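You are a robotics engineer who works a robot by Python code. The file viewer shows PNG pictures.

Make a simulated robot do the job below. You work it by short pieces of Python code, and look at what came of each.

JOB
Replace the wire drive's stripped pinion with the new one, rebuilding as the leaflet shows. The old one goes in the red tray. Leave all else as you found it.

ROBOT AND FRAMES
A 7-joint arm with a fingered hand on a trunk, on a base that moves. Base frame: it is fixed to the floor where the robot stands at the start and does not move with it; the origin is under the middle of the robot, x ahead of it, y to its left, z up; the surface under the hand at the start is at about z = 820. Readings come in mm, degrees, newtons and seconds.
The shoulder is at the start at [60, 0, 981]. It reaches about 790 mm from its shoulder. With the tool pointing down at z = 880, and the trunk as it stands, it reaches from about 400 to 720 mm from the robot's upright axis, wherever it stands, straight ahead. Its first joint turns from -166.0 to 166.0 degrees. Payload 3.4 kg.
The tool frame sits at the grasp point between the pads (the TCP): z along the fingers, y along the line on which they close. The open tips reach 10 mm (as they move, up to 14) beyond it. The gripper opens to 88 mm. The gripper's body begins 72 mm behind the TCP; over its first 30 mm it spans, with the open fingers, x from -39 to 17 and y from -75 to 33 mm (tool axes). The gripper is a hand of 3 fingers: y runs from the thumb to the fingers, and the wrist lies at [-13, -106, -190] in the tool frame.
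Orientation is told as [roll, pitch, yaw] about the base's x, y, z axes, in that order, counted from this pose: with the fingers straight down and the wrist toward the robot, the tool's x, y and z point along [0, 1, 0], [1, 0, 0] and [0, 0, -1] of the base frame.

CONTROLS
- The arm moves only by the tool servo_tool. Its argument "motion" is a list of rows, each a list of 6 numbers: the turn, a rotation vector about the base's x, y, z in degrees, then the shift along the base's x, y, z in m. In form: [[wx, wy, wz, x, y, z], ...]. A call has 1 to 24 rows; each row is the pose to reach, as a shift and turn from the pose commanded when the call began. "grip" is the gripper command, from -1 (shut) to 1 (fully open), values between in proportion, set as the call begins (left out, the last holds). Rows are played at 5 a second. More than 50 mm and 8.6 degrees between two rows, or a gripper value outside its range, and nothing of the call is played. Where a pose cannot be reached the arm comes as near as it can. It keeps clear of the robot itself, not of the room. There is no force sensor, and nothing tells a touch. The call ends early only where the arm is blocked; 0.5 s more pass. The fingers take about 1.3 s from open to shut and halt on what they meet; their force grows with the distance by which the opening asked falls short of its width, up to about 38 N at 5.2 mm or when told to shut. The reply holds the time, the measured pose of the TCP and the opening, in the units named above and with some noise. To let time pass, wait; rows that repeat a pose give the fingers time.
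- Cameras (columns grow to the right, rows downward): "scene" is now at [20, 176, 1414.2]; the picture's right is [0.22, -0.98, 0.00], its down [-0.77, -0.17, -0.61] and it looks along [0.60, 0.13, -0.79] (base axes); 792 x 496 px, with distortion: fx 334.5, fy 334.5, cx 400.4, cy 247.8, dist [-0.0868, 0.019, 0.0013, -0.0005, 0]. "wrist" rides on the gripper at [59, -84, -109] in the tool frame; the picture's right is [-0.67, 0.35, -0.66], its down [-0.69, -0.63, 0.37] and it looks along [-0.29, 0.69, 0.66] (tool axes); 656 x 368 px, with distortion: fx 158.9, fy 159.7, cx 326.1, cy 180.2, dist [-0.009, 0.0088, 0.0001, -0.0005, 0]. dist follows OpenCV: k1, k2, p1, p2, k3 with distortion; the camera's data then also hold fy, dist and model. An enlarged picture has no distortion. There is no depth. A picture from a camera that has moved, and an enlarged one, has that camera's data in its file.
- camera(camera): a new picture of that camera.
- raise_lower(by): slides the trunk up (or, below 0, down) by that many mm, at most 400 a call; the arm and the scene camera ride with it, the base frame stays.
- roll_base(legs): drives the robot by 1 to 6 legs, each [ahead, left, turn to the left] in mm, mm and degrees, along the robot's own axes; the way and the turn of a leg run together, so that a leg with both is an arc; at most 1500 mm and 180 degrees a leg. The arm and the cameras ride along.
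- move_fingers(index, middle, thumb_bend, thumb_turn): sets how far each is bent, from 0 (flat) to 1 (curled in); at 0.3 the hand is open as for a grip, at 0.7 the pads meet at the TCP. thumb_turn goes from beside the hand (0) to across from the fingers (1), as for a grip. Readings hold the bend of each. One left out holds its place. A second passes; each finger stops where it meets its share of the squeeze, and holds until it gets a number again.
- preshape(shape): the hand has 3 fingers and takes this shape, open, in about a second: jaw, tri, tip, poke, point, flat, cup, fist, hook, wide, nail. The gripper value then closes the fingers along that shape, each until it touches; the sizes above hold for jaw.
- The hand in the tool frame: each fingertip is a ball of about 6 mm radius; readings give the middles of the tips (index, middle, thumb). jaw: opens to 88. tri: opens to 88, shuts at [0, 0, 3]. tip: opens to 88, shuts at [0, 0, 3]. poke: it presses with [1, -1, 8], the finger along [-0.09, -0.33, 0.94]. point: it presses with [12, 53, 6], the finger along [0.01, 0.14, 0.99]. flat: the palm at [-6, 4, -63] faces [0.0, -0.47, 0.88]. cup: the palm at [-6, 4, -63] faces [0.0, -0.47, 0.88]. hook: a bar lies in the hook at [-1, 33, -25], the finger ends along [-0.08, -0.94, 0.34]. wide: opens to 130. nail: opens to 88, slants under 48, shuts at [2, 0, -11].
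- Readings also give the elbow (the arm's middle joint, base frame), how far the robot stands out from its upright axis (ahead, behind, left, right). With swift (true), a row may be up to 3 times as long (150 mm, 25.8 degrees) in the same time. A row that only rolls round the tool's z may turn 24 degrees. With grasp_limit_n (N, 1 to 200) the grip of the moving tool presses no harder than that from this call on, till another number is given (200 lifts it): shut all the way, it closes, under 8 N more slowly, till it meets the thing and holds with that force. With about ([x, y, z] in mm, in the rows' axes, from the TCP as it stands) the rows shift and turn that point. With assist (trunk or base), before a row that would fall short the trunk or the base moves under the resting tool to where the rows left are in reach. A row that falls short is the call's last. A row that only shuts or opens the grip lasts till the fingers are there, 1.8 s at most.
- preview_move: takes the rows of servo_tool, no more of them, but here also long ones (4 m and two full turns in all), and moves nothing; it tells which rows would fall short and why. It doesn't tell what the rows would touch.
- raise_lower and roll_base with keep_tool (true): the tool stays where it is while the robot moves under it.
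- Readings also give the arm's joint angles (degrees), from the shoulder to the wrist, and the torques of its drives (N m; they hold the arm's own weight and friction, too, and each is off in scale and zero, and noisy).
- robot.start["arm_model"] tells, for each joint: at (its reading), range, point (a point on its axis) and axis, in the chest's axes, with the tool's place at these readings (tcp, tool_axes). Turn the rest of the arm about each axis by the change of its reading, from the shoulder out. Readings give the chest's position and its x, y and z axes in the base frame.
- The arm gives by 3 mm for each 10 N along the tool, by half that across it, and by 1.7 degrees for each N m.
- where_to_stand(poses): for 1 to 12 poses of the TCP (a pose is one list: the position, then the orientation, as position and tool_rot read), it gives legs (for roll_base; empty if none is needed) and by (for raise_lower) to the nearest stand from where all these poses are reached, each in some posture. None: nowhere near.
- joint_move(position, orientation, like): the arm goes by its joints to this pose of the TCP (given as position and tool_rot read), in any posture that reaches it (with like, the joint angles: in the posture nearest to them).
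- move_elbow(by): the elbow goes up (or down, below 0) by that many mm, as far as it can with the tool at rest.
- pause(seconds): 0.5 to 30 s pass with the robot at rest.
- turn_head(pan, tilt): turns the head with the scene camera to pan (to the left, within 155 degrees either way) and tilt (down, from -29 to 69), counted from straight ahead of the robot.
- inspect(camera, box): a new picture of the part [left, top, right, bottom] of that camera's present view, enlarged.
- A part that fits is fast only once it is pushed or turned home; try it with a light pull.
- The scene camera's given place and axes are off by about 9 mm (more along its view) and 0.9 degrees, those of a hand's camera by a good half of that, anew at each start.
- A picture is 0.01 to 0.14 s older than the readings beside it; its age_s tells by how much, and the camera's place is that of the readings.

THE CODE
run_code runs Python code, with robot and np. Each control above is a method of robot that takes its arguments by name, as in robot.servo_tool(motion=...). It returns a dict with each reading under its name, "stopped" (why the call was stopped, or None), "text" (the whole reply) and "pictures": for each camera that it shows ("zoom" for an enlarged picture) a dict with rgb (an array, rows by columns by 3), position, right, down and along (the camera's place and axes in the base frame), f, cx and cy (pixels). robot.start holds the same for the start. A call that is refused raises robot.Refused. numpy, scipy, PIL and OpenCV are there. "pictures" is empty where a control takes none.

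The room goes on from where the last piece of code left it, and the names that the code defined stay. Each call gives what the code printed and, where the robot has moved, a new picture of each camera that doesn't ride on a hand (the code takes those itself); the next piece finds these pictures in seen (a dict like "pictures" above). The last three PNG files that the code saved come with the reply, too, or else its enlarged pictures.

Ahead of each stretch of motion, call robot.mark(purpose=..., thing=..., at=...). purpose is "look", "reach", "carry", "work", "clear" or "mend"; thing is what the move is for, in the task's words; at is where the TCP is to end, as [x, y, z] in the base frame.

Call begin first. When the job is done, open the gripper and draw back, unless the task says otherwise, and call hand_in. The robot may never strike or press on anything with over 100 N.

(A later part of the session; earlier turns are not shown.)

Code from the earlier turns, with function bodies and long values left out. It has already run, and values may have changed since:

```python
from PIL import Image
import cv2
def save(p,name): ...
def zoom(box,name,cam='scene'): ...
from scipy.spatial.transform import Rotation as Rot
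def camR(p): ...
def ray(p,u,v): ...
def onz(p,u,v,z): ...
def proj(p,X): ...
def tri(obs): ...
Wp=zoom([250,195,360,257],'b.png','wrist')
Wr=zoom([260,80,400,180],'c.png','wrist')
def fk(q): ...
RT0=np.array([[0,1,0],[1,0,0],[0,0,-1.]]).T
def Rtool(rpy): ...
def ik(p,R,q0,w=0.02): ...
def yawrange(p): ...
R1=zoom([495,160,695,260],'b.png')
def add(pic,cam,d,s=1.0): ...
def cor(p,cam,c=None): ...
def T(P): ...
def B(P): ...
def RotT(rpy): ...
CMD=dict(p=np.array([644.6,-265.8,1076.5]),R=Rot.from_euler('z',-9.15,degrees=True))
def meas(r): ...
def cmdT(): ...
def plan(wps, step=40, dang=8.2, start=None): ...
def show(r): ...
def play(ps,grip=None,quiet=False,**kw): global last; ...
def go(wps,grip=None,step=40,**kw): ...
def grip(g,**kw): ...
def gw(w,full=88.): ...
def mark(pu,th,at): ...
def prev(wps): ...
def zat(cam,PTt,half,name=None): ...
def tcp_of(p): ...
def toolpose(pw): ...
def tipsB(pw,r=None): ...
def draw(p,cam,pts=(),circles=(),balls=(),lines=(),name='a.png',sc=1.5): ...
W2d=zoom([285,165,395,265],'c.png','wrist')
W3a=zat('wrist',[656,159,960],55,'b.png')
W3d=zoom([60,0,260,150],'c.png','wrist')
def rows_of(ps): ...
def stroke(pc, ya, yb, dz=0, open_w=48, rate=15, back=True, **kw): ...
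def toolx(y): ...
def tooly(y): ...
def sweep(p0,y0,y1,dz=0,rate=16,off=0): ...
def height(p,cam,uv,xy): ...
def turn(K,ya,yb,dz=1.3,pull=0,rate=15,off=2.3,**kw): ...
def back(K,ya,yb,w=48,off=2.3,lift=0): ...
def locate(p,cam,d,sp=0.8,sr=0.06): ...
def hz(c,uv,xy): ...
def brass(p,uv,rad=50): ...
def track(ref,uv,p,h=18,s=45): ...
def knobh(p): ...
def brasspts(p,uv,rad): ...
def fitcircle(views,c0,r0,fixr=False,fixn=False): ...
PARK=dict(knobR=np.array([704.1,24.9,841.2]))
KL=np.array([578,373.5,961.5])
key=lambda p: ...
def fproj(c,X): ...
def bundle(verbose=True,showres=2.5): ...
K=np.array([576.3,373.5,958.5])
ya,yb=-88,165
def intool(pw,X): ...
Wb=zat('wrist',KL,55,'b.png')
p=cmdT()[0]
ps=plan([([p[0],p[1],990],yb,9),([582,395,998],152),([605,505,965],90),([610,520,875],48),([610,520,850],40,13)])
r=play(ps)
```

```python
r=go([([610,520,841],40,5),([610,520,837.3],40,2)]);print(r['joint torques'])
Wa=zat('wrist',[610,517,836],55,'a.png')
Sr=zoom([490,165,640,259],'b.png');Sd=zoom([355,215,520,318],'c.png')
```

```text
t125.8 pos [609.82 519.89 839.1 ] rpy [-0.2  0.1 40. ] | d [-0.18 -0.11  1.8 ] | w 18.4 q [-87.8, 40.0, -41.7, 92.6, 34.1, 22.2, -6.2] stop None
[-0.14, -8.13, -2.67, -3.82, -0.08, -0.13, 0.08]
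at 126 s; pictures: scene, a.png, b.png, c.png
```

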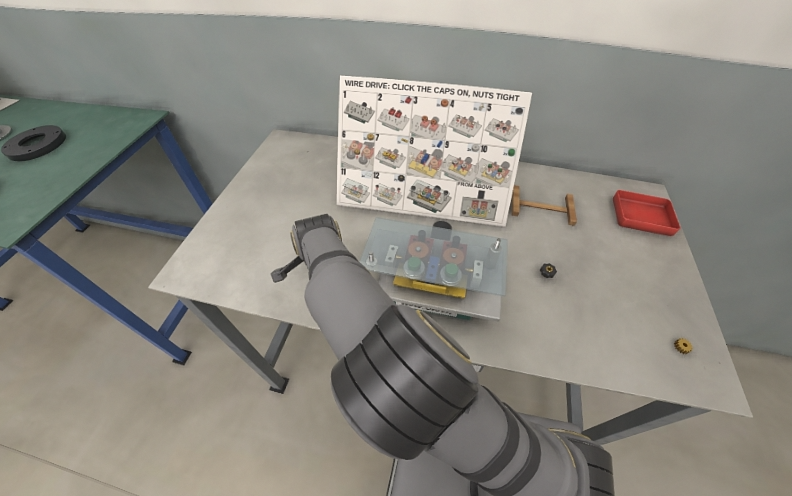

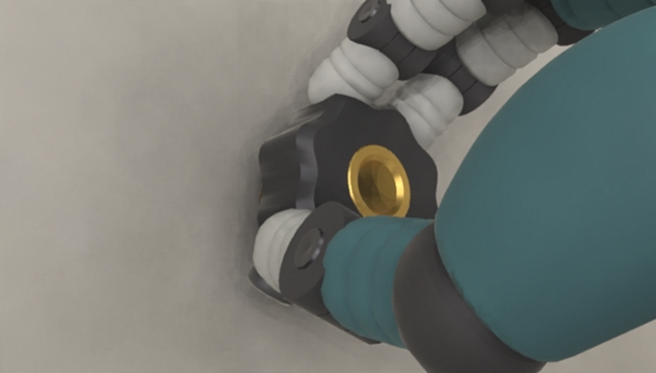

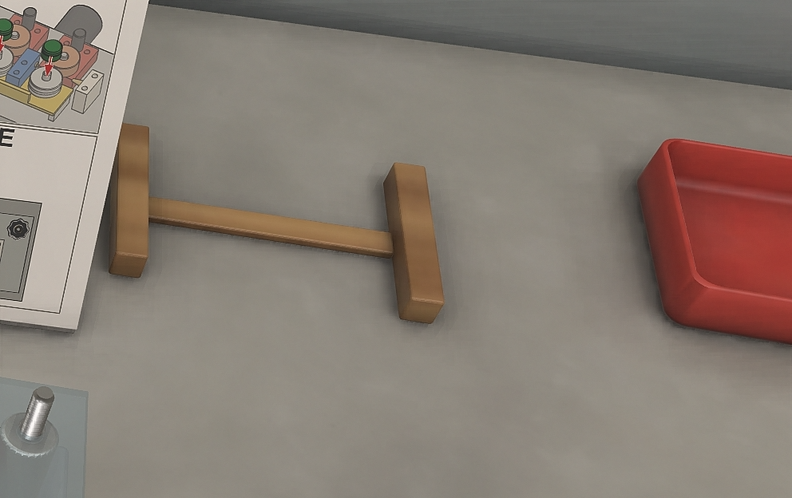

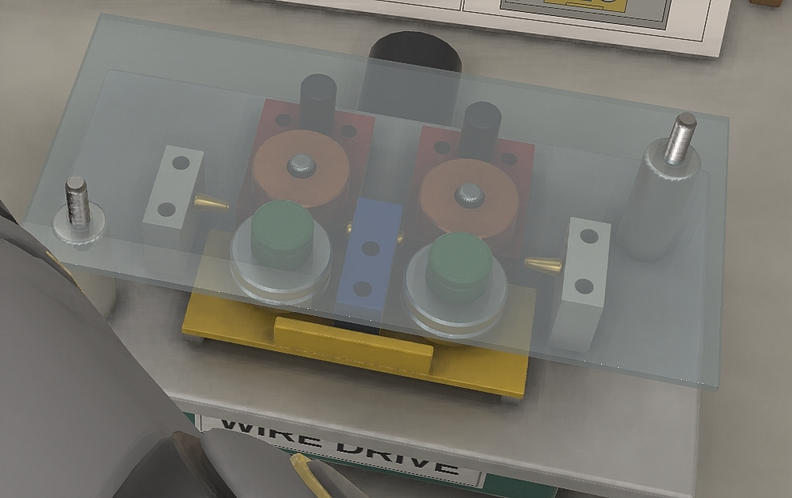

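```python
def oz(p,cam,u,v,z): return T(onz(cor(p,cam),u,v,z))
print('knobL top',oz(Wa,'w',379,181,841.2))
for n,uv,z in [('leaf',(78,329),818.5),('restL fl',(110,254),834),('restL fr',(145,256),834),('restL br',(149,127),834),('restR fl',(410,302),834),('restR fr',(444,303),834),('restR bl',(394,163),834),('restR foot',(432,323),818.5),('tray foot',(672,318),818.5),('tray rim',(695,280),850),('tray rim b',(665,143),850)]: print(n,oz(Sr,'s',*uv,z))
for n,uv,z in [('BL',(100,13),940.5),('BR',(730,118),939.7),('FR',(719,387),938.8),('studL',(77,183),960),('studR',(687,118),959)]: print(n,oz(Sd,'s',*uv,z))
print(T(tri([(cor(W3d,'w'),431,87),(cor(R1,'s'),489,284)])[0]))
Sd0=Sd
prev([([610,520,900],40),([617,300,1000],0),([617,264,926],0),([617,264,975],0),([640,-22,970],0),([917,-22,860],0),([917,-22,822],0)])
```

```text
knobL top [615.99 515.85 841.2 ]
leaf [827.77 115.72 818.5 ]
restL fl [867.12 104.89 834.  ]
restL fr [869.38  87.94 834.  ]
restL br [967.81  86.24 834.  ]
restR fl [864.77 -37.1  834.  ]
restR fr [867.57 -53.02 834.  ]
restR bl [965.95 -38.17 834.  ]
restR foot [868.74 -53.67 818.5 ]
tray foot [ 897.21 -168.77  818.5 ]
tray rim [ 891.42 -162.49  850.  ]
tray rim b [ 991.09 -166.62  850.  ]
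BL [680.04 392.56 940.5 ]
BR [678.7  136.22 939.7 ]
FR [555.51 136.74 938.8 ]
studL [578.28 372.09 960.  ]
studR [657.89 156.21 959.  ]
[ 888.66 -161.32  853.19]
every row is in reach
fingertips at the last pose, as now bent (base frame): [[916.0, -167.0, 819.0], [919.0, -182.0, 819.0], [886.0, -169.0, 821.0]]
at 126 s; pictures: scene
```

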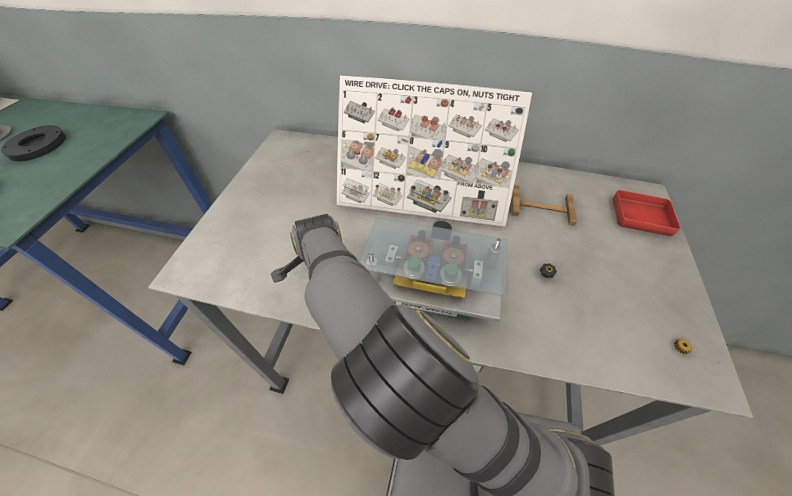

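```python
PARK['knobL']=np.array([616,515.8,841.2])
mark('clear','left nut',[610,520,900])
play([(CMD['p'],CMD['R'])]*3+plan([([610,520,865],40,14),([610,510,930],32)]),grip=gw(52))
mark('reach','cover',[617,264,926])
r=go([([612,460,1000],20),([617,290,1000],3),([617,266,985],0,15),([617,265,980],0)],grip=1)
r=robot.preshape(shape='wide');last=r;print(r['text'])
Wa=robot.camera(camera='wrist')['pictures']['wrist'];save(Wa,'a.png');Sb=zat('scene',[617,264,950],85,'b.png');Sc=zat('scene',PARK['knobL'],50,'c.png')
```

```text
t128.8 pos [611.11 510.07 928.5 ] rpy [-0.2  0.1 32.2] | d [ 1.11  0.07 -1.5 ] | w 52.3 q [-99.5, 36.3, -58.3, 88.2, 26.8, 36.7, 7.8] stop None
t131.4 pos [616.08 264.2  980.3 ] rpy [ 0.  -0.1  0.1] | d [-0.92 -0.8   0.3 ] | w 86.7 q [-149.0, 27.8, -123.0, 122.3, 8.9, 40.1, 24.6] stop None
clock: 132.3
position: [650.4, 162.4, 980.2]
tool_rot: [-0.1, -0.1, -9.1]
width: 128.5
shape: wide
bend: [0.15, 0.16, 0.0, 1.0]
fingertips: [[4.9, 67.6, -10.7], [-10.4, 69.8, -10.2], [-2.3, -70.1, -11.6]]
joint angles: [-148.9, 27.8, -122.9, 122.2, 8.9, 40.1, 24.7]
joint torques: [0.19, -0.24, -2.68, -5.09, -0.11, -0.5, 0.1]
elbow: [239.2, 110.7, 1222.1]
trunk travel left (down, up): [-454.0, 136.0]
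robot x, y, heading: [242.2, 34.1, -9.2]
stands out: [464.0, 280.0, 269.0, 267.0]
chest position: [242.9, 35.5, 980.6]
chest axes: [[0.9873, -0.159, 0.0007], [0.159, 0.9873, -0.0009], [-0.0006, 0.001, 1.0]]
head pan, tilt: [12.5, 52.4]
at 132 s; pictures: scene, a.png, b.png, c.png
```

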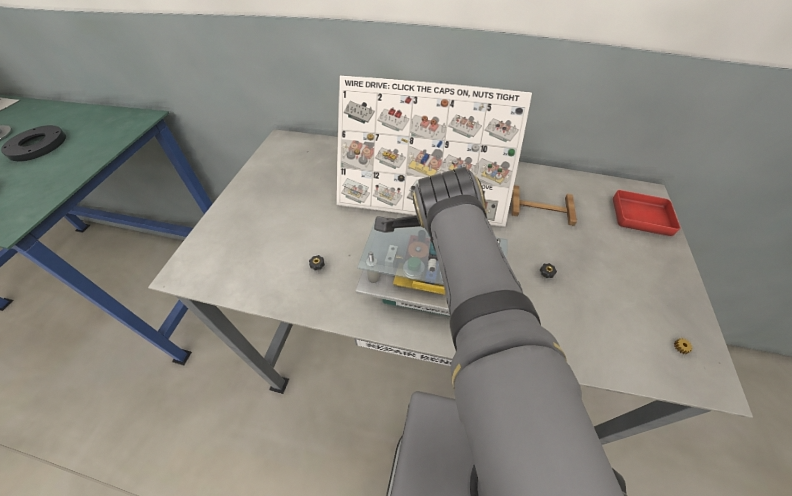

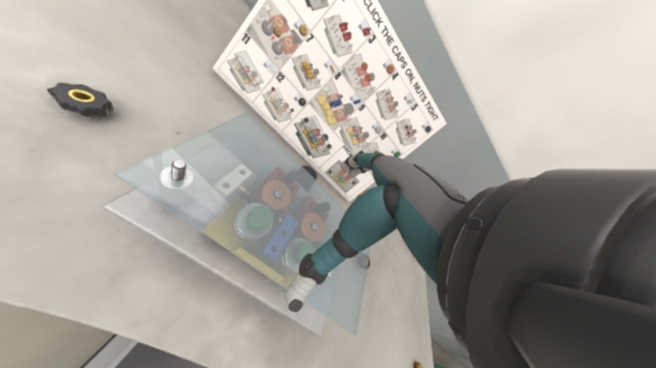

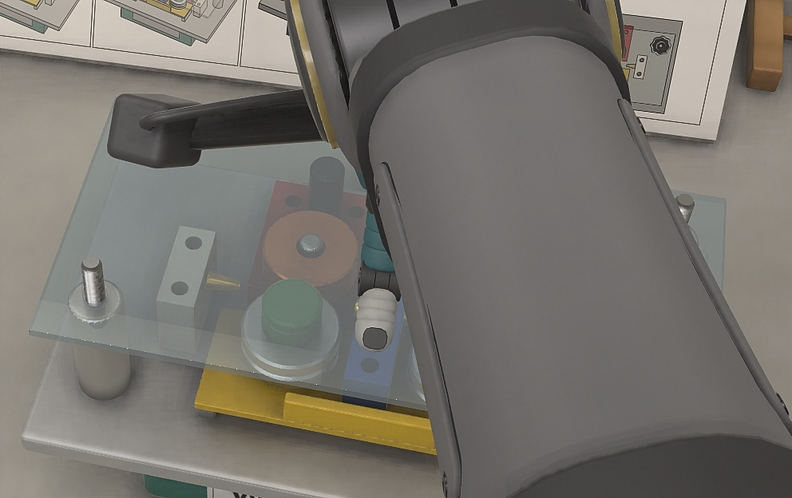

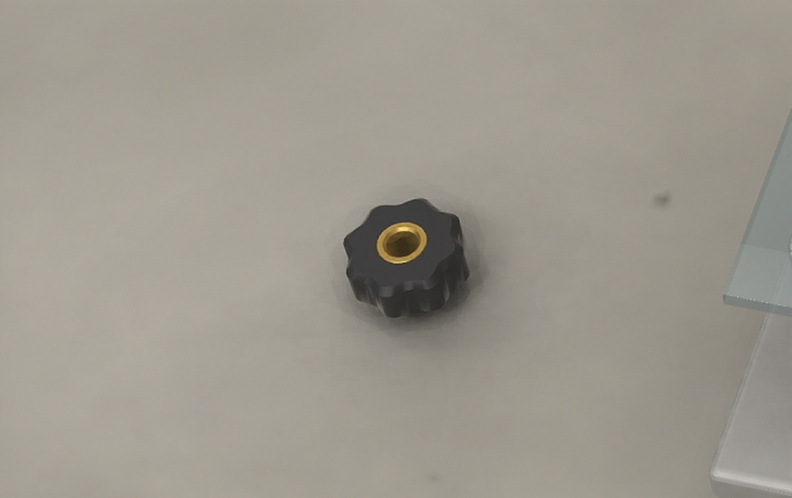

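```python
PARK['knobL']=oz(Sc,'s',402,243,841.2);print(PARK)
r=robot.move_fingers(index=0.08,middle=0.10);print(r['fingertips'],r['bend'])
r=go([([615,267,940],0,20),([615,267,926.4],0,5)]);print(r['fingertips'])
Wa=zat('wrist',[556,264,937],55,'a.png');Wb=zat('wrist',[679,264,937],55,'b.png');Sb=zat('scene',[600,290,930],66,'c.png');print(tcp_of(Wa))
```

```text
{'knobR': array([704.1,  24.9, 841.2]), 'knobL': array([617.93, 515.61, 841.2 ])}
[[8.1, 74.1, -13.6], [-9.2, 77.2, -5.4], [-0.3, -70.0, -12.3]] [0.08, 0.1, 0.0, 1.0]
t135.0 pos [614.71 265.19 925.1 ] rpy [-0.1 -0.1  0.1] | d [-0.29 -1.81 -1.3 ] | w 129.7 q [-143.4, 26.8, -113.7, 129.1, 9.1, 30.1, 27.8] stop None
[[8.1, 74.1, -13.6], [-9.9, 78.7, -5.9], [0.0, -71.0, -14.5]]
(array([614.67, 265.95, 925.73]), array([0.01, 0.03, 0.19]))
at 135 s; pictures: scene, a.png, b.png, c.png
```

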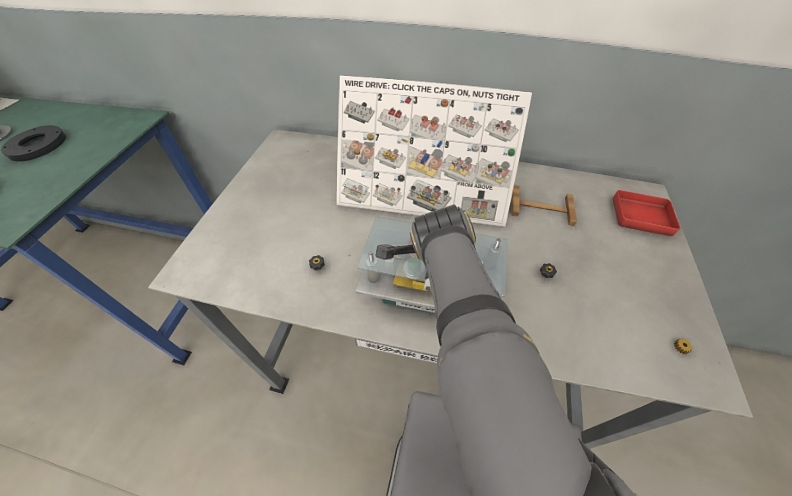

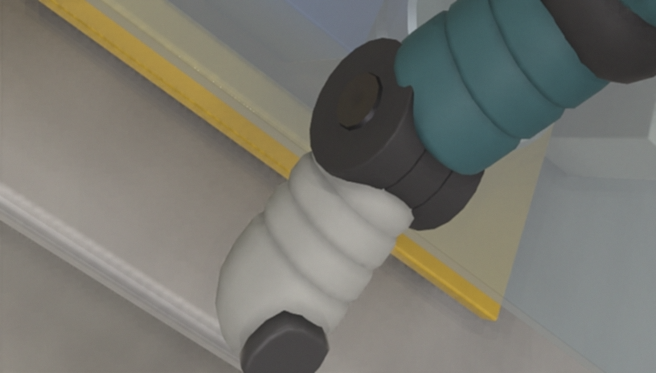

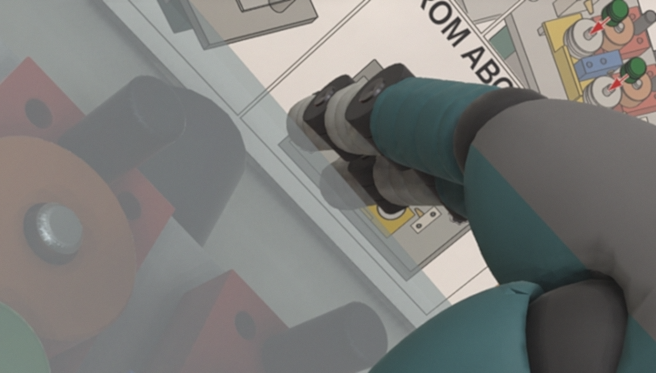

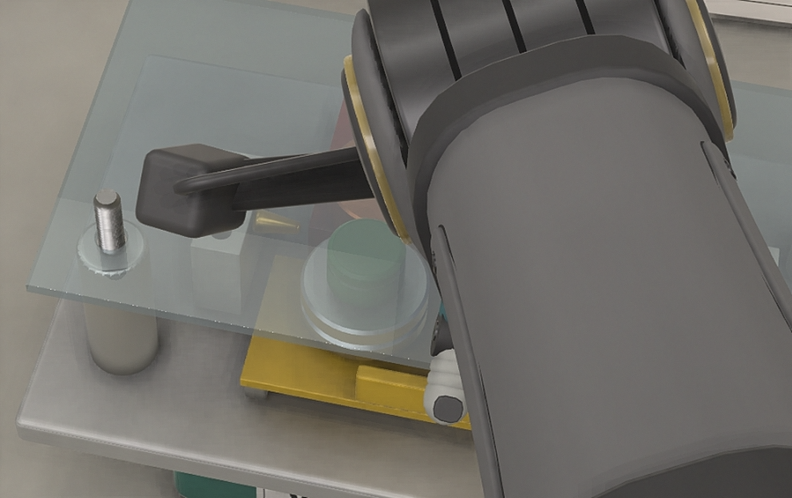

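```python
def toolray(pw,u,v):
    p,Rt=toolpose(pw);o,d=ray(cor(pw,'w'),u,v);return Rt.T@(o-p),Rt.T@d
def onx(pw,u,v,x): o,d=toolray(pw,u,v);return o+d*(x-o[0])/d[0]
print('thumb IP',onx(Wa,358,101,8),'tip',onx(Wa,275,300,0),'nail',onx(Wa,285,345,0))
print('index DIP',onx(Wb,320,100,14),'PIP',onx(Wb,372,88,14),'tip',onx(Wb,312,122,8))
print('cover front/back in tool',intool(Wa,[555.8,264,939.6]),intool(Wa,[679,264,940]))
draw(Wa,'w',balls=tipsB(Wa),lines=[[[555.8,200,939.3],[556,330,940]],[[555.8,200,935.3],[556,330,936]]],name='a.png')
draw(Wb,'w',balls=tipsB(Wb),lines=[[[679,200,940],[679.5,330,940.3]],[[679,200,936],[679.5,330,936.3]]],name='b.png')
Wc=zoom([270,130,420,330],'c.png','wrist')
```

```text
thumb IP [  8.   -54.62 -26.52] tip [  0.   -70.57 -14.1 ] nail [  0.   -73.81 -19.1 ]
index DIP [ 14.    65.54 -22.86] PIP [ 14.    55.77 -38.37] tip [  8.    74.48 -12.41]
cover front/back in tool [ -1.76 -58.88 -13.82] [ -2.16  64.32 -14.28]
at 135 s; pictures: a.png, b.png, c.png
```

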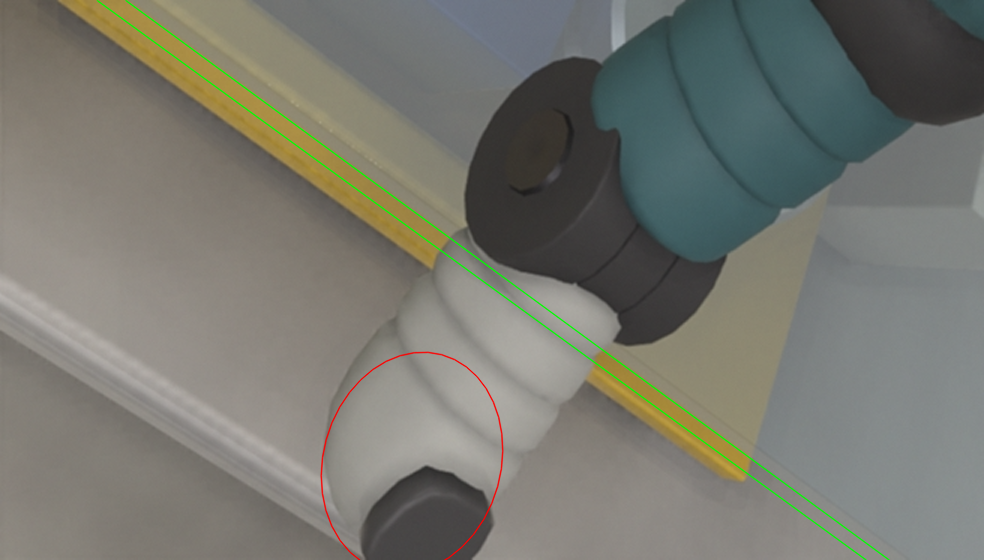

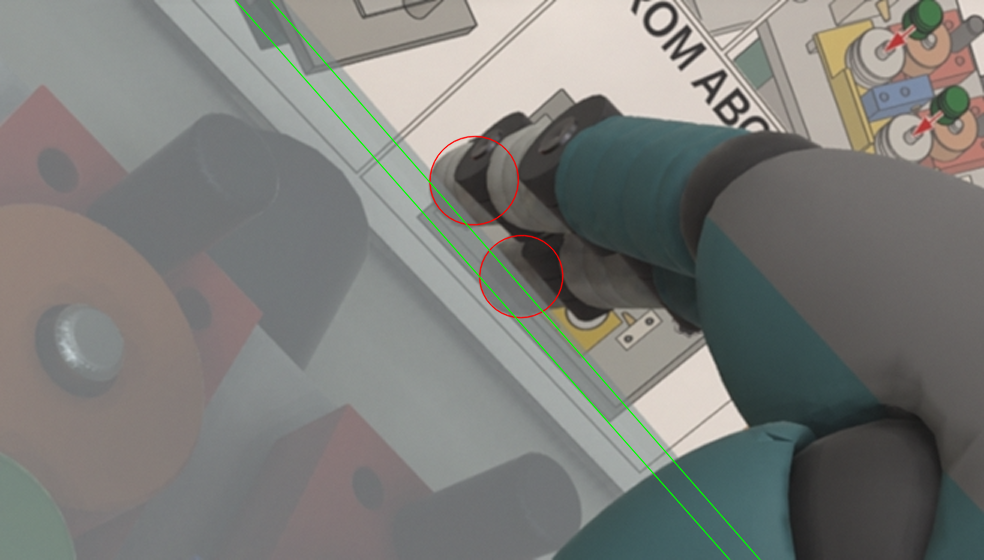

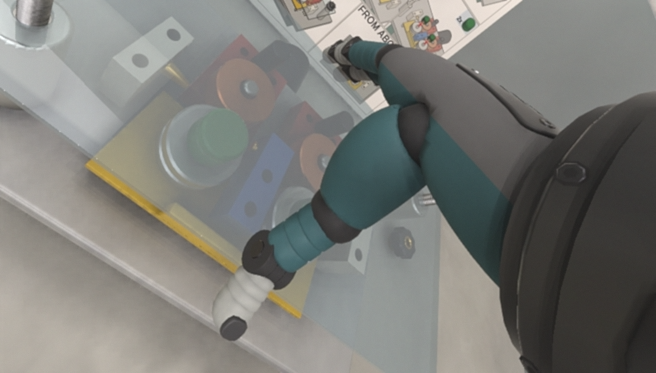

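```python
print('thumb IP bend.3',onx(Wp,331,319,8),'tip [0,-50.3,1.9]')
print('thumb IP w56',onx(W2d,212,290,8),'tip -34.8,3.1')
print('thumb IP w56',onx(W3a,358,322,8))
print('index w56 DIP',onx(W2d,299,45,11),'PIP',onx(W2d,351,8,11))
print('index .3 DIP',onx(Wr,345,356,11),'PIP',onx(Wr,384,331,11))
Wq=zoom([330,140,400,180],'a.png','wrist')
Image.fromarray(cv2.resize(Wr['rgb'][250:,280:560],None,fx=4,fy=4,interpolation=cv2.INTER_CUBIC)).save('b.png')
```

```text
thumb IP bend.3 [  8.   -43.76 -16.36] tip [0,-50.3,1.9]
thumb IP w56 [  8.   -39.66 -17.66] tip -34.8,3.1
thumb IP w56 [  8.   -38.78 -16.98]
index w56 DIP [11.   38.71 -7.16] PIP [ 11.    44.   -25.81]
index .3 DIP [ 11.    39.65 -10.34] PIP [ 11.    41.83 -24.94]
at 135 s; pictures: a.png, b.png
```

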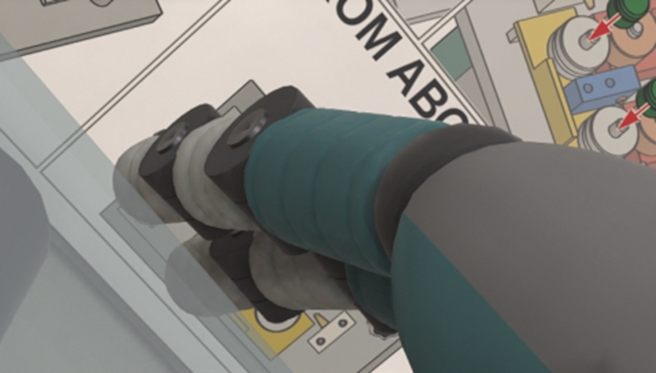

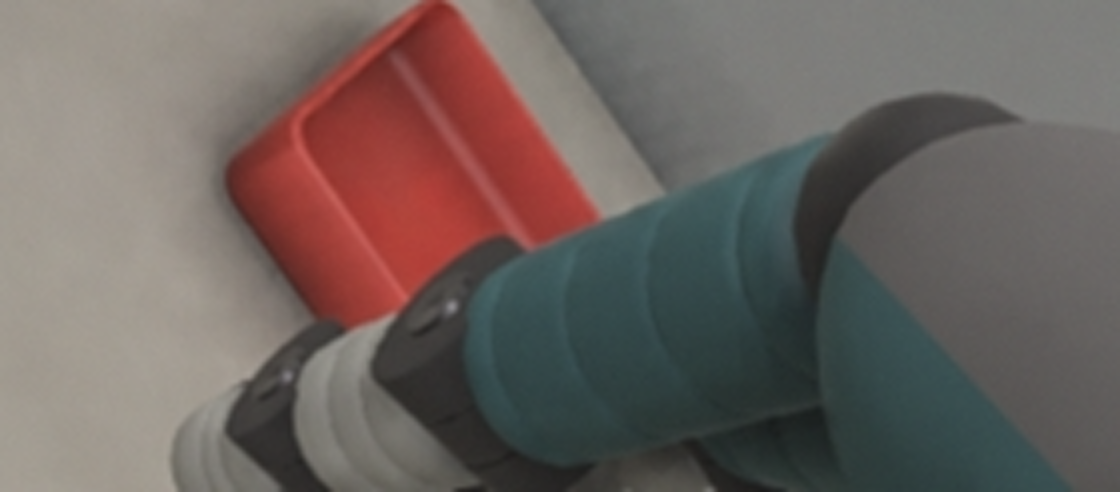

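```python
r=robot.move_fingers(index=0.02,middle=0.04);print(r['fingertips'],r['bend'])
r=go([([612,266,932],[0,2.5,0]),([608.5,266,934],[0,4.9,0])],grasp_limit_n=16);print(r['fingertips'])
r=robot.move_fingers(index=0.16,middle=0.16,thumb_bend=0.28);last=r;show(r);print(r['fingertips'],r['bend'])
Wa=zat('wrist',[556,264,937],55,'a.png');Wb=zat('wrist',[679,264,937],55,'b.png');Sb=zat('scene',[600,290,930],66,'c.png');print(tcp_of(Wa))
print('cover front/back in tool',intool(Wa,[555.8,264,939.6]),intool(Wa,[679,264,940]))
```

```text
[[9.2, 78.7, -19.2], [-8.3, 85.0, -12.0], [0.0, -71.0, -14.5]] [0.03, 0.04, 0.0, 1.0]
t136.8 pos [607.84 265.7  934.8 ] rpy [-0.1  4.8 -0. ] | d [-0.66 -0.3   0.8 ] | w 134.5 q [-144.5, 23.1, -115.5, 125.6, 7.2, 36.7, 27.7] stop None
[[9.2, 78.2, -18.6], [-8.3, 85.0, -12.0], [0.0, -71.0, -14.5]]
t138.2 pos [610.6  264.93 938.1 ] rpy [-0.   4.5 -0. ] | d [ 2.1  -1.07  4.1 ] | w 105.7 q [-144.2, 23.0, -115.6, 124.7, 7.0, 37.3, 27.6] stop None
[[8.0, 69.8, -9.5], [-8.7, 71.3, -2.2], [-11.3, -48.9, -0.4]] [0.11, 0.15, 0.1, 1.0]
(array([610.29, 265.24, 938.59]), array([ 0.08,  4.72, -0.16]))
cover front/back in tool [ -1.39 -54.38   3.5 ] [-1.04 68.37 -7.05]
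at 138 s; pictures: scene, a.png, b.png, c.png
```

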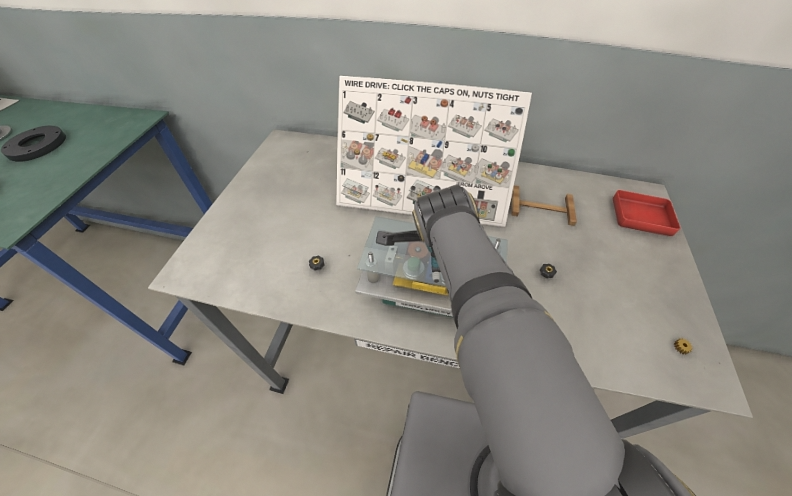

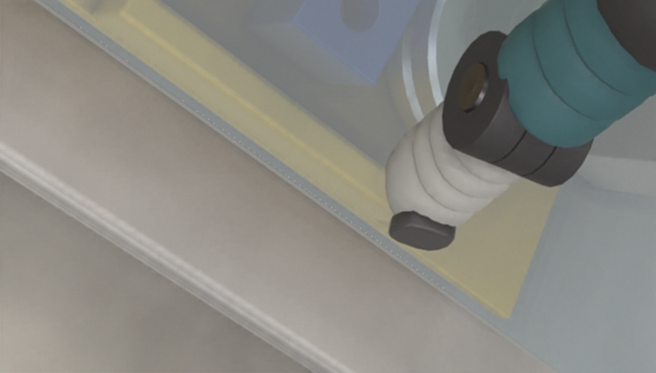

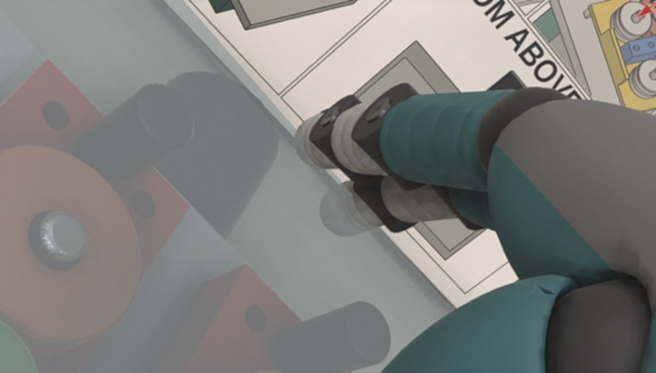

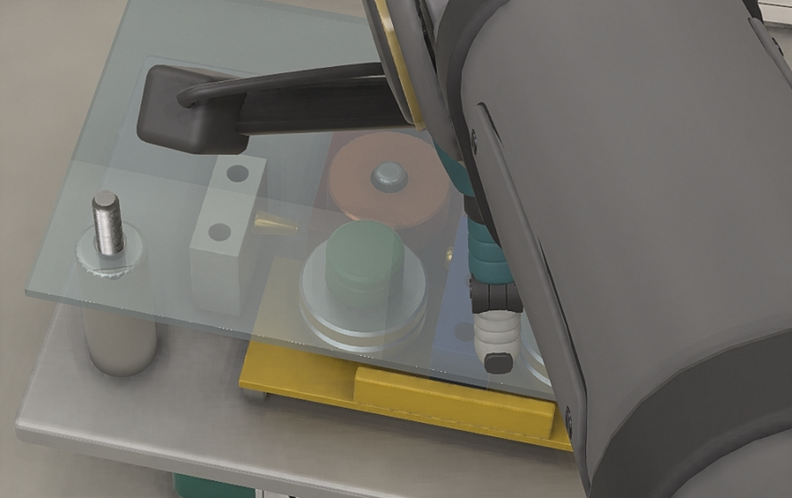

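```python
mark('mend','cover',[608,266,934])
r=robot.move_fingers(index=0.02,middle=0.04,thumb_bend=0.0);last=r;show(r);print(r['fingertips'],r['bend'])
Wa=zat('wrist',[556,264,937],55,'a.png');Sb=zat('scene',[600,290,930],66,'c.png')
print('cover front/back in tool',intool(Wa,[555.8,264,939.6]),intool(Wa,[679,264,940]))
```

```text
t139.5 pos [609.3  266.04 934.9 ] rpy [-0.   4.8 -0. ] | d [0.8  0.04 0.9 ] | w 114.5 q [-144.5, 23.1, -115.5, 125.4, 7.2, 36.9, 27.7] stop None
[[8.9, 80.4, -19.3], [-9.1, 84.7, -10.8], [-10.0, -46.4, -0.4]] [0.0, 0.04, 0.19, 1.0]
cover front/back in tool [ -2.58 -53.17  -1.37] [ -2.7   69.52 -12.5 ]
at 140 s; pictures: scene, a.png, c.png
```

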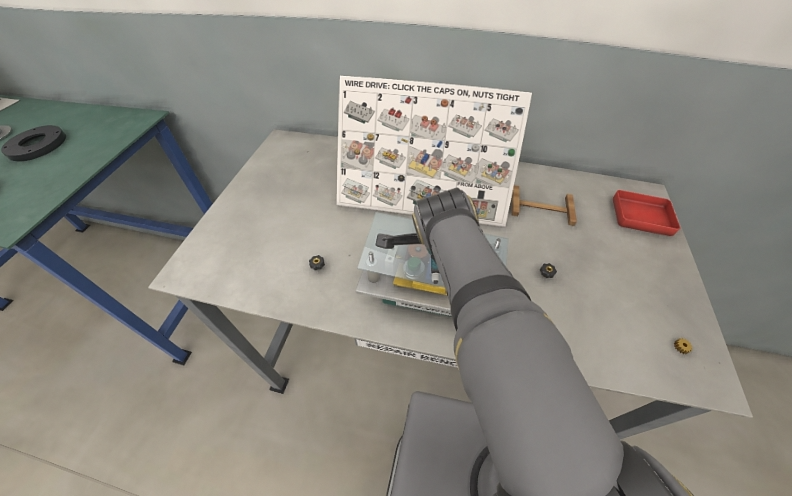

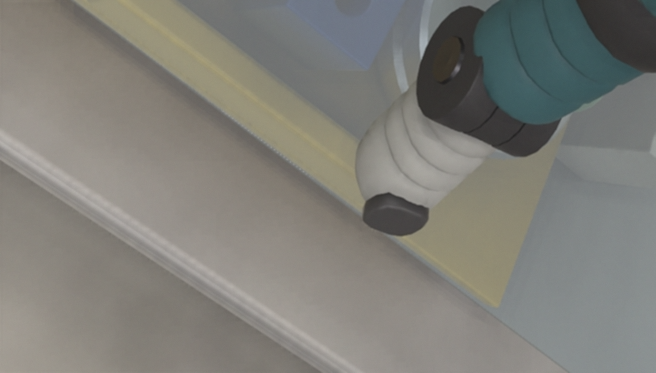

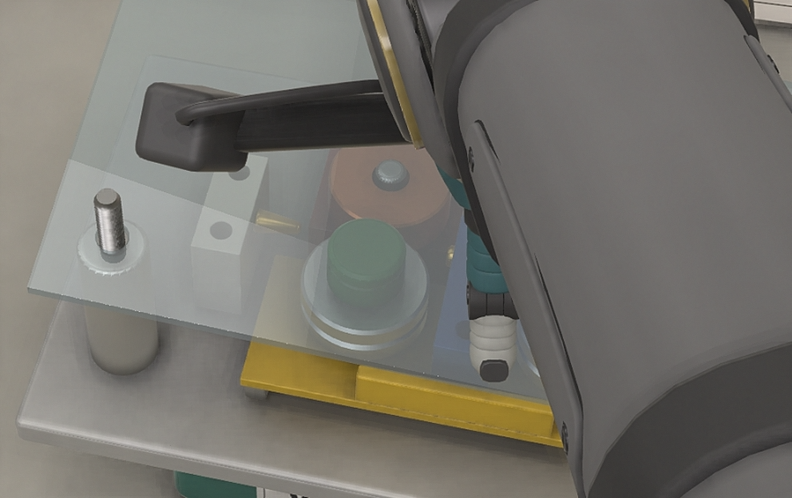

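```python
r=go([([608.5,266,948],[0,4.9,0],7)]);print(r['fingertips'],r['bend'])
Wa=zat('wrist',[556,264,937],55,'a.png');Sb=zat('scene',[600,290,930],66,'c.png')
```

```text
t140.6 pos [608.71 265.33 947.8 ] rpy [0.  4.8 0.1] | d [ 0.21 -0.67 -0.2 ] | w 128.1 q [-145.7, 23.8, -117.9, 123.6, 7.9, 39.5, 26.2] stop None
[[8.9, 80.4, -19.3], [-9.1, 84.7, -10.8], [-12.6, -60.8, -6.2]] [0.0, 0.04, 0.14, 1.0]
at 141 s; pictures: scene, a.png, c.png
```

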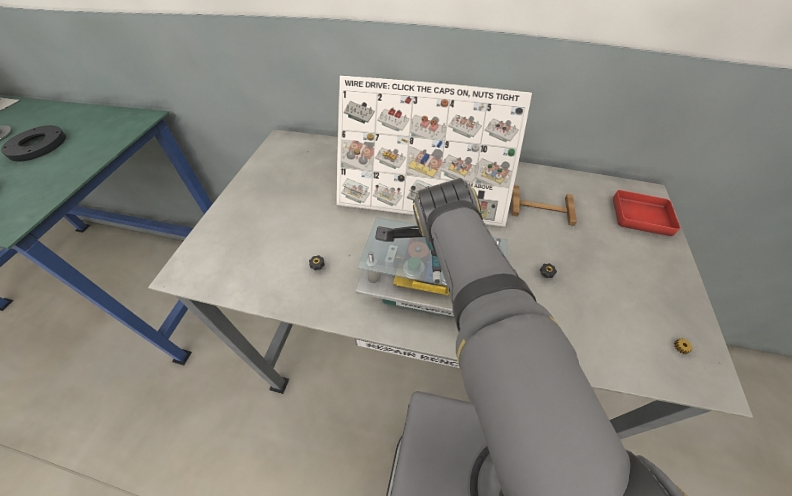

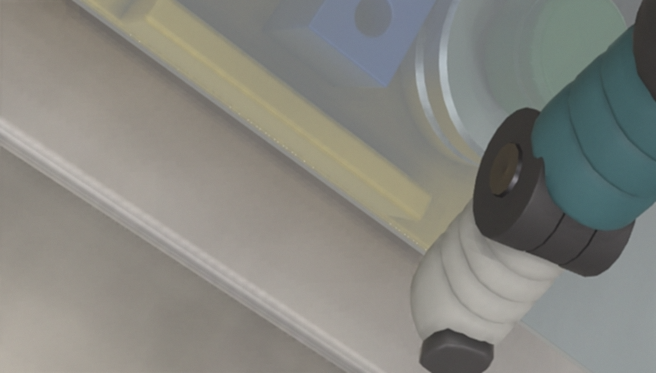

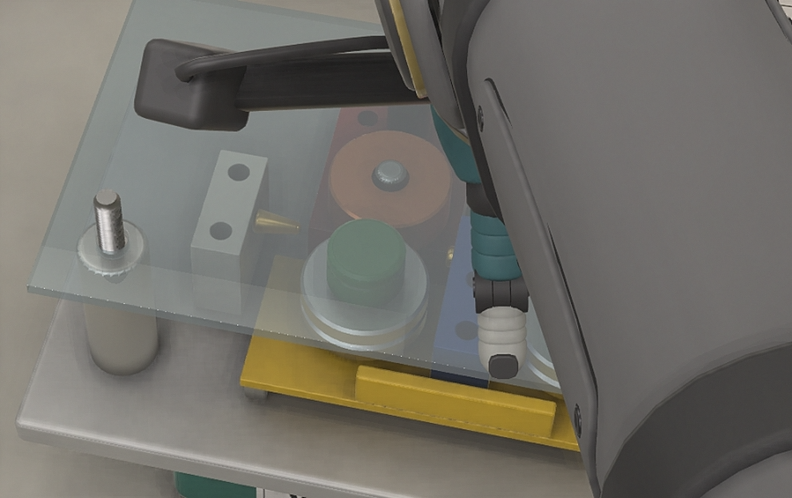

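```python
print('thumb IP',onx(Wa,505,169,-3))
def toolR(rpy): return Rot.from_euler('xyz',rpy,degrees=True).as_matrix()@RT0
rp=[0,2.5,-5.4]
Pc=np.array([617.4,264.4,939.8])-toolR(rp)@np.array([-6.25,6.6,-7.6]);print(Pc)
mark('reach','cover',Pc)
r=go([(Pc+[-3.5,0.5,6],rp,6),(Pc+[-3.5,0.5,-0.5],rp,4),(Pc+[-0.3,0.5,-0.5],rp,2)]);print(r['fingertips'],r['bend'])
Wa=zat('wrist',[556,264,937],55,'a.png');Wb=zat('wrist',[679,264,937],55,'b.png');Sb=zat('scene',[600,290,930],66,'c.png');print(tcp_of(Wa))
print('cover front/back in tool',intool(Wa,[555.8,264,939.6]),intool(Wa,[679,264,940]))
```

```text
thumb IP [ -3.   -48.86 -19.01]
[611.09 271.27 932.5 ]
t142.5 pos [612.19 271.37 933.5 ] rpy [-0.1  2.7 -5.5] | d [ 1.39 -0.41  1.5 ] | w 131.0 q [-142.5, 23.7, -110.9, 124.8, 0.7, 36.8, 40.4] stop None
[[8.4, 80.5, -19.6], [-9.1, 84.7, -10.8], [-14.9, -63.3, -6.7]] [0.0, 0.04, 0.06, 1.0]
(array([610.51, 270.55, 931.15]), array([ 0.02,  2.77, -5.56]))
cover front/back in tool [-11.81 -54.16  -5.82] [  0.14  68.3  -12.15]
at 142 s; pictures: scene, a.png, b.png, c.png
```

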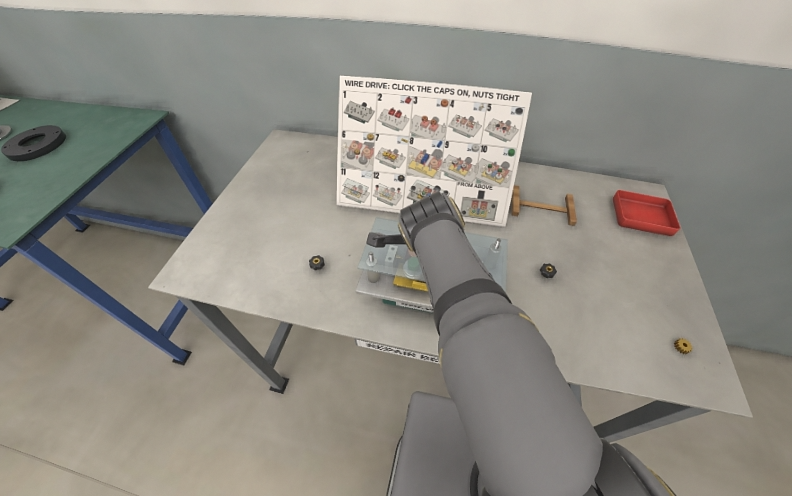

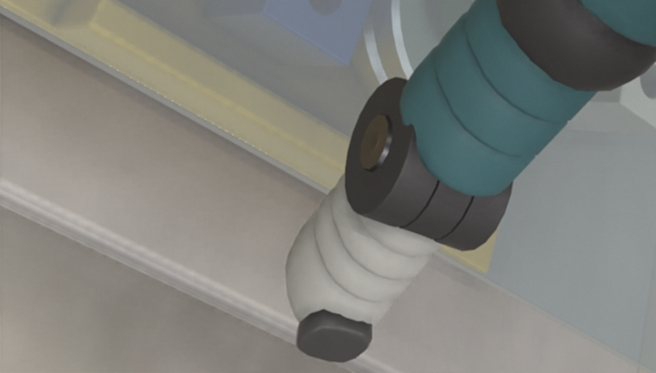

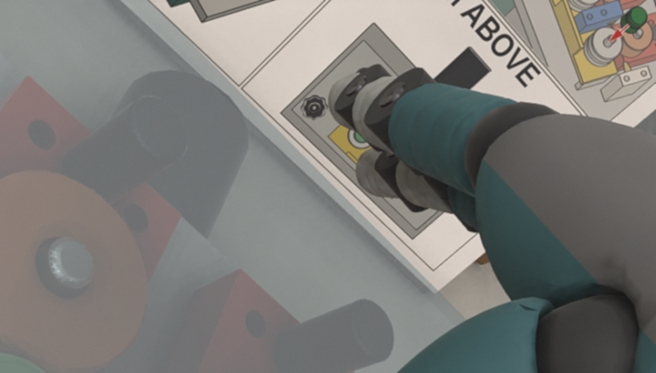

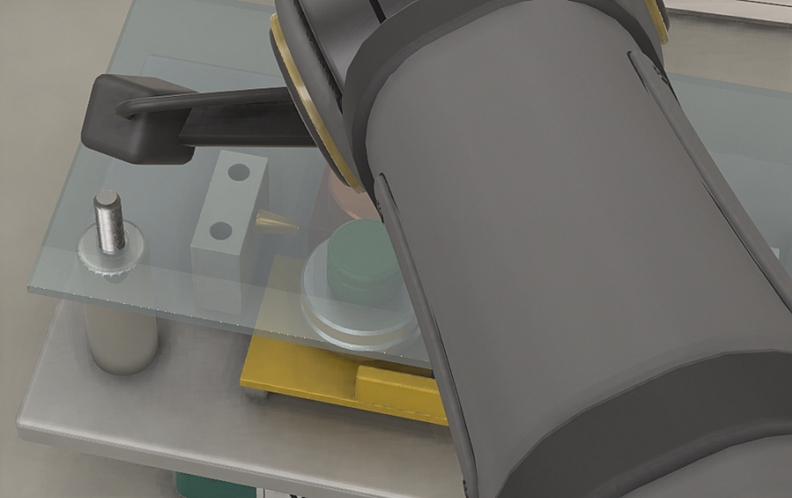

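```python
rp=[0,2,4]
Pc=np.array([617.4,266.4,939.8])-toolR(rp)@np.array([-4.85,10,-3.4]);print(Pc)
mark('mend','cover',Pc)
go([(cmdT()[0]+[-2,0,12],[0,2.3,-2],12),(Pc+[-2,0,20],rp)])
r=grip(0.54)
r=robot.move_fingers(index=0.02,middle=0.03);last=r;print(r['fingertips'],r['bend'])
Wa=zat('wrist',[552,266,957],55,'a.png')
```

```text
[606.97 270.53 936.75]
t143.6 pos [603.99 269.43 957.2 ] rpy [-0.1  1.7  4.3] | d [-0.98 -1.1   0.45] | w 131.0 q [-153.9, 25.0, -124.6, 125.9, 7.3, 36.8, 23.8] stop None
t144.7 pos [604.01 269.33 957.  ] rpy [-0.1  1.7  4.2] | d [-0.97 -1.2   0.25] | w 99.8 q [-153.9, 25.0, -124.6, 125.9, 7.3, 36.8, 23.8] stop None
 tips [[4.5, 55.1, -1.5], [-8.6, 55.6, 0.5], [2.3, -56.2, -2.3]] bend [0.26, 0.26, 0.08, 0.98]
[[8.6, 73.3, -12.6], [-9.6, 81.2, -9.7], [0.5, -56.9, -1.9]] [0.07, 0.07, 0.16, 1.0]
at 146 s; pictures: scene, a.png
```

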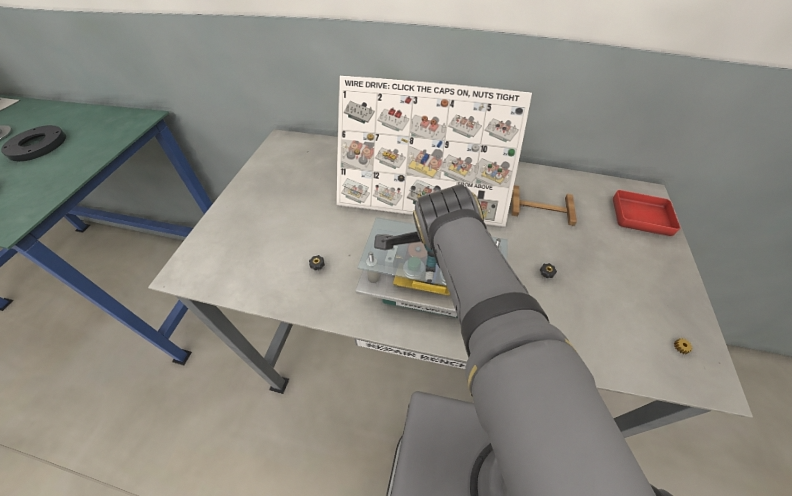

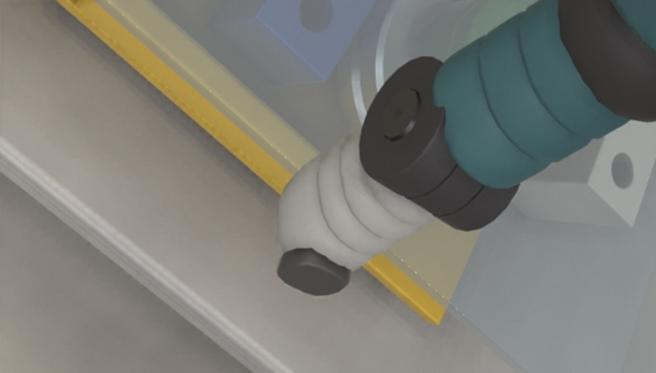

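```python
print('thumb IP',onx(Wa,400,113,8.5))
mark('reach','cover',Pc)
r=go([(Pc+[-2.5,1,5],rp,5),(Pc+[-2.5,1,-1],rp,3),(Pc+[-0.7,1,-1],rp,2)]);print(r['fingertips'],r['bend'])
Wa=zat('wrist',[556,264,937],55,'a.png');Wb=zat('wrist',[679,264,937],55,'b.png');Sb=zat('scene',[600,290,930],66,'c.png');print(tcp_of(Wa))
print('cover front/back in tool',intool(Wa,[555.8,266,939.6]),intool(Wa,[679,266,940]))
```

```text
thumb IP [  8.5  -48.97 -22.94]
t148.0 pos [607.17 269.85 936.5 ] rpy [-0.1  1.8  4.2] | d [ 0.89 -1.69  0.75] | w 123.8 q [-146.5, 26.5, -117.4, 127.9, 12.9, 33.3, 20.3] stop None
[[9.1, 79.9, -18.6], [-8.6, 86.4, -13.4], [0.5, -56.9, -1.9]] [0.0, 0.03, 0.23, 1.0]
(array([607.21, 270.28, 936.66]), array([-0.07,  1.74,  4.23]))
cover front/back in tool [ -0.49 -51.64  -1.35] [-9.57 71.15 -5.47]
at 148 s; pictures: scene, a.png, b.png, c.png
```

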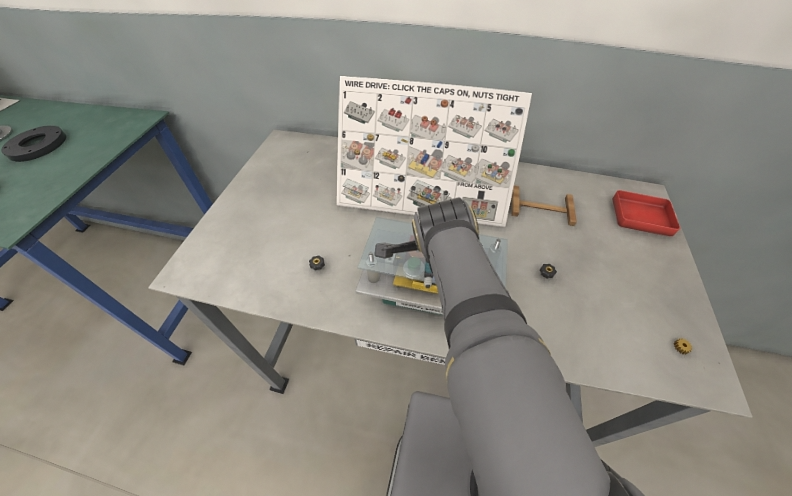

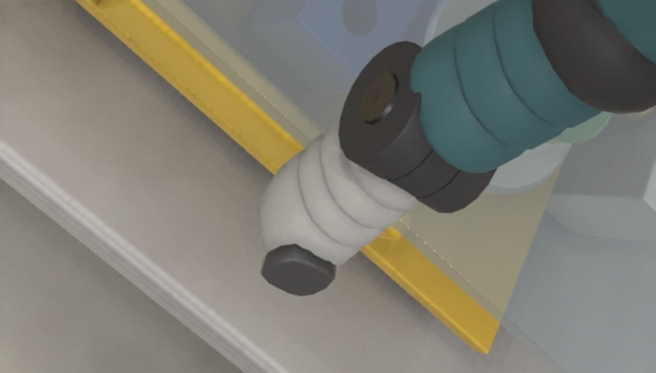

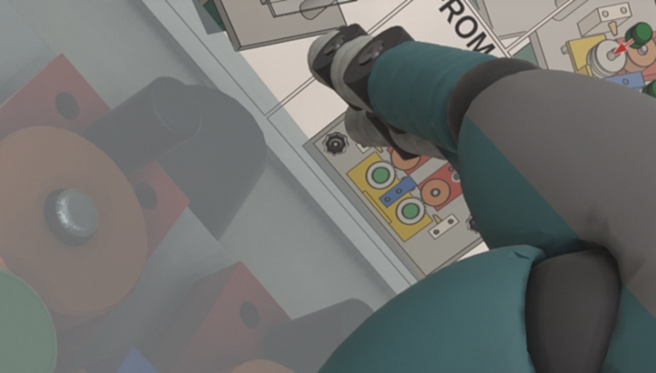

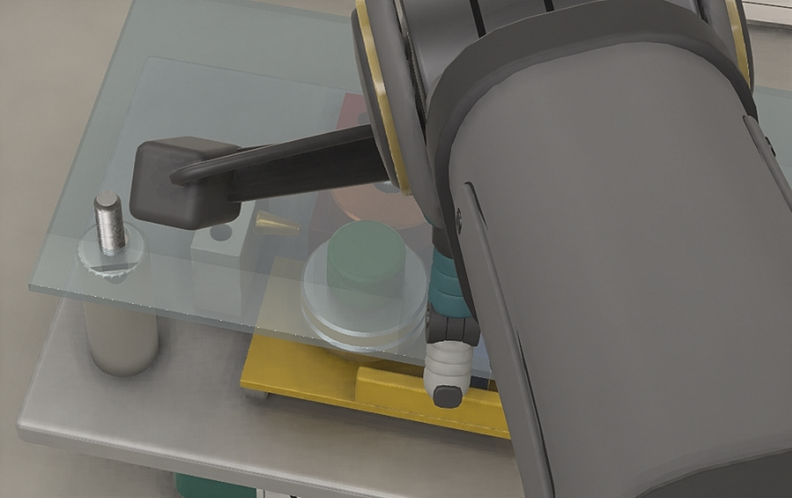

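```python
r=robot.move_fingers(middle=0.22,index=0.07);last=r;show(r);print(r['fingertips'],r['bend'])
Wa=zat('wrist',[556,264,937],55,'a.png');Wb=zat('wrist',[679,264,937],55,'b.png');Sb=zat('scene',[600,290,930],66,'c.png')
```

```text
t149.2 pos [609.11 270.97 937.6 ] rpy [-0.1  1.6  4.1] | d [ 2.84 -0.56  1.85] | w 121.0 q [-146.4, 26.4, -117.5, 127.7, 12.8, 33.1, 20.2] stop None
[[7.9, 76.1, -14.8], [-9.6, 72.8, -3.2], [0.5, -59.1, -2.2]] [0.05, 0.13, 0.14, 1.0]
at 149 s; pictures: scene, a.png, b.png, c.png
```

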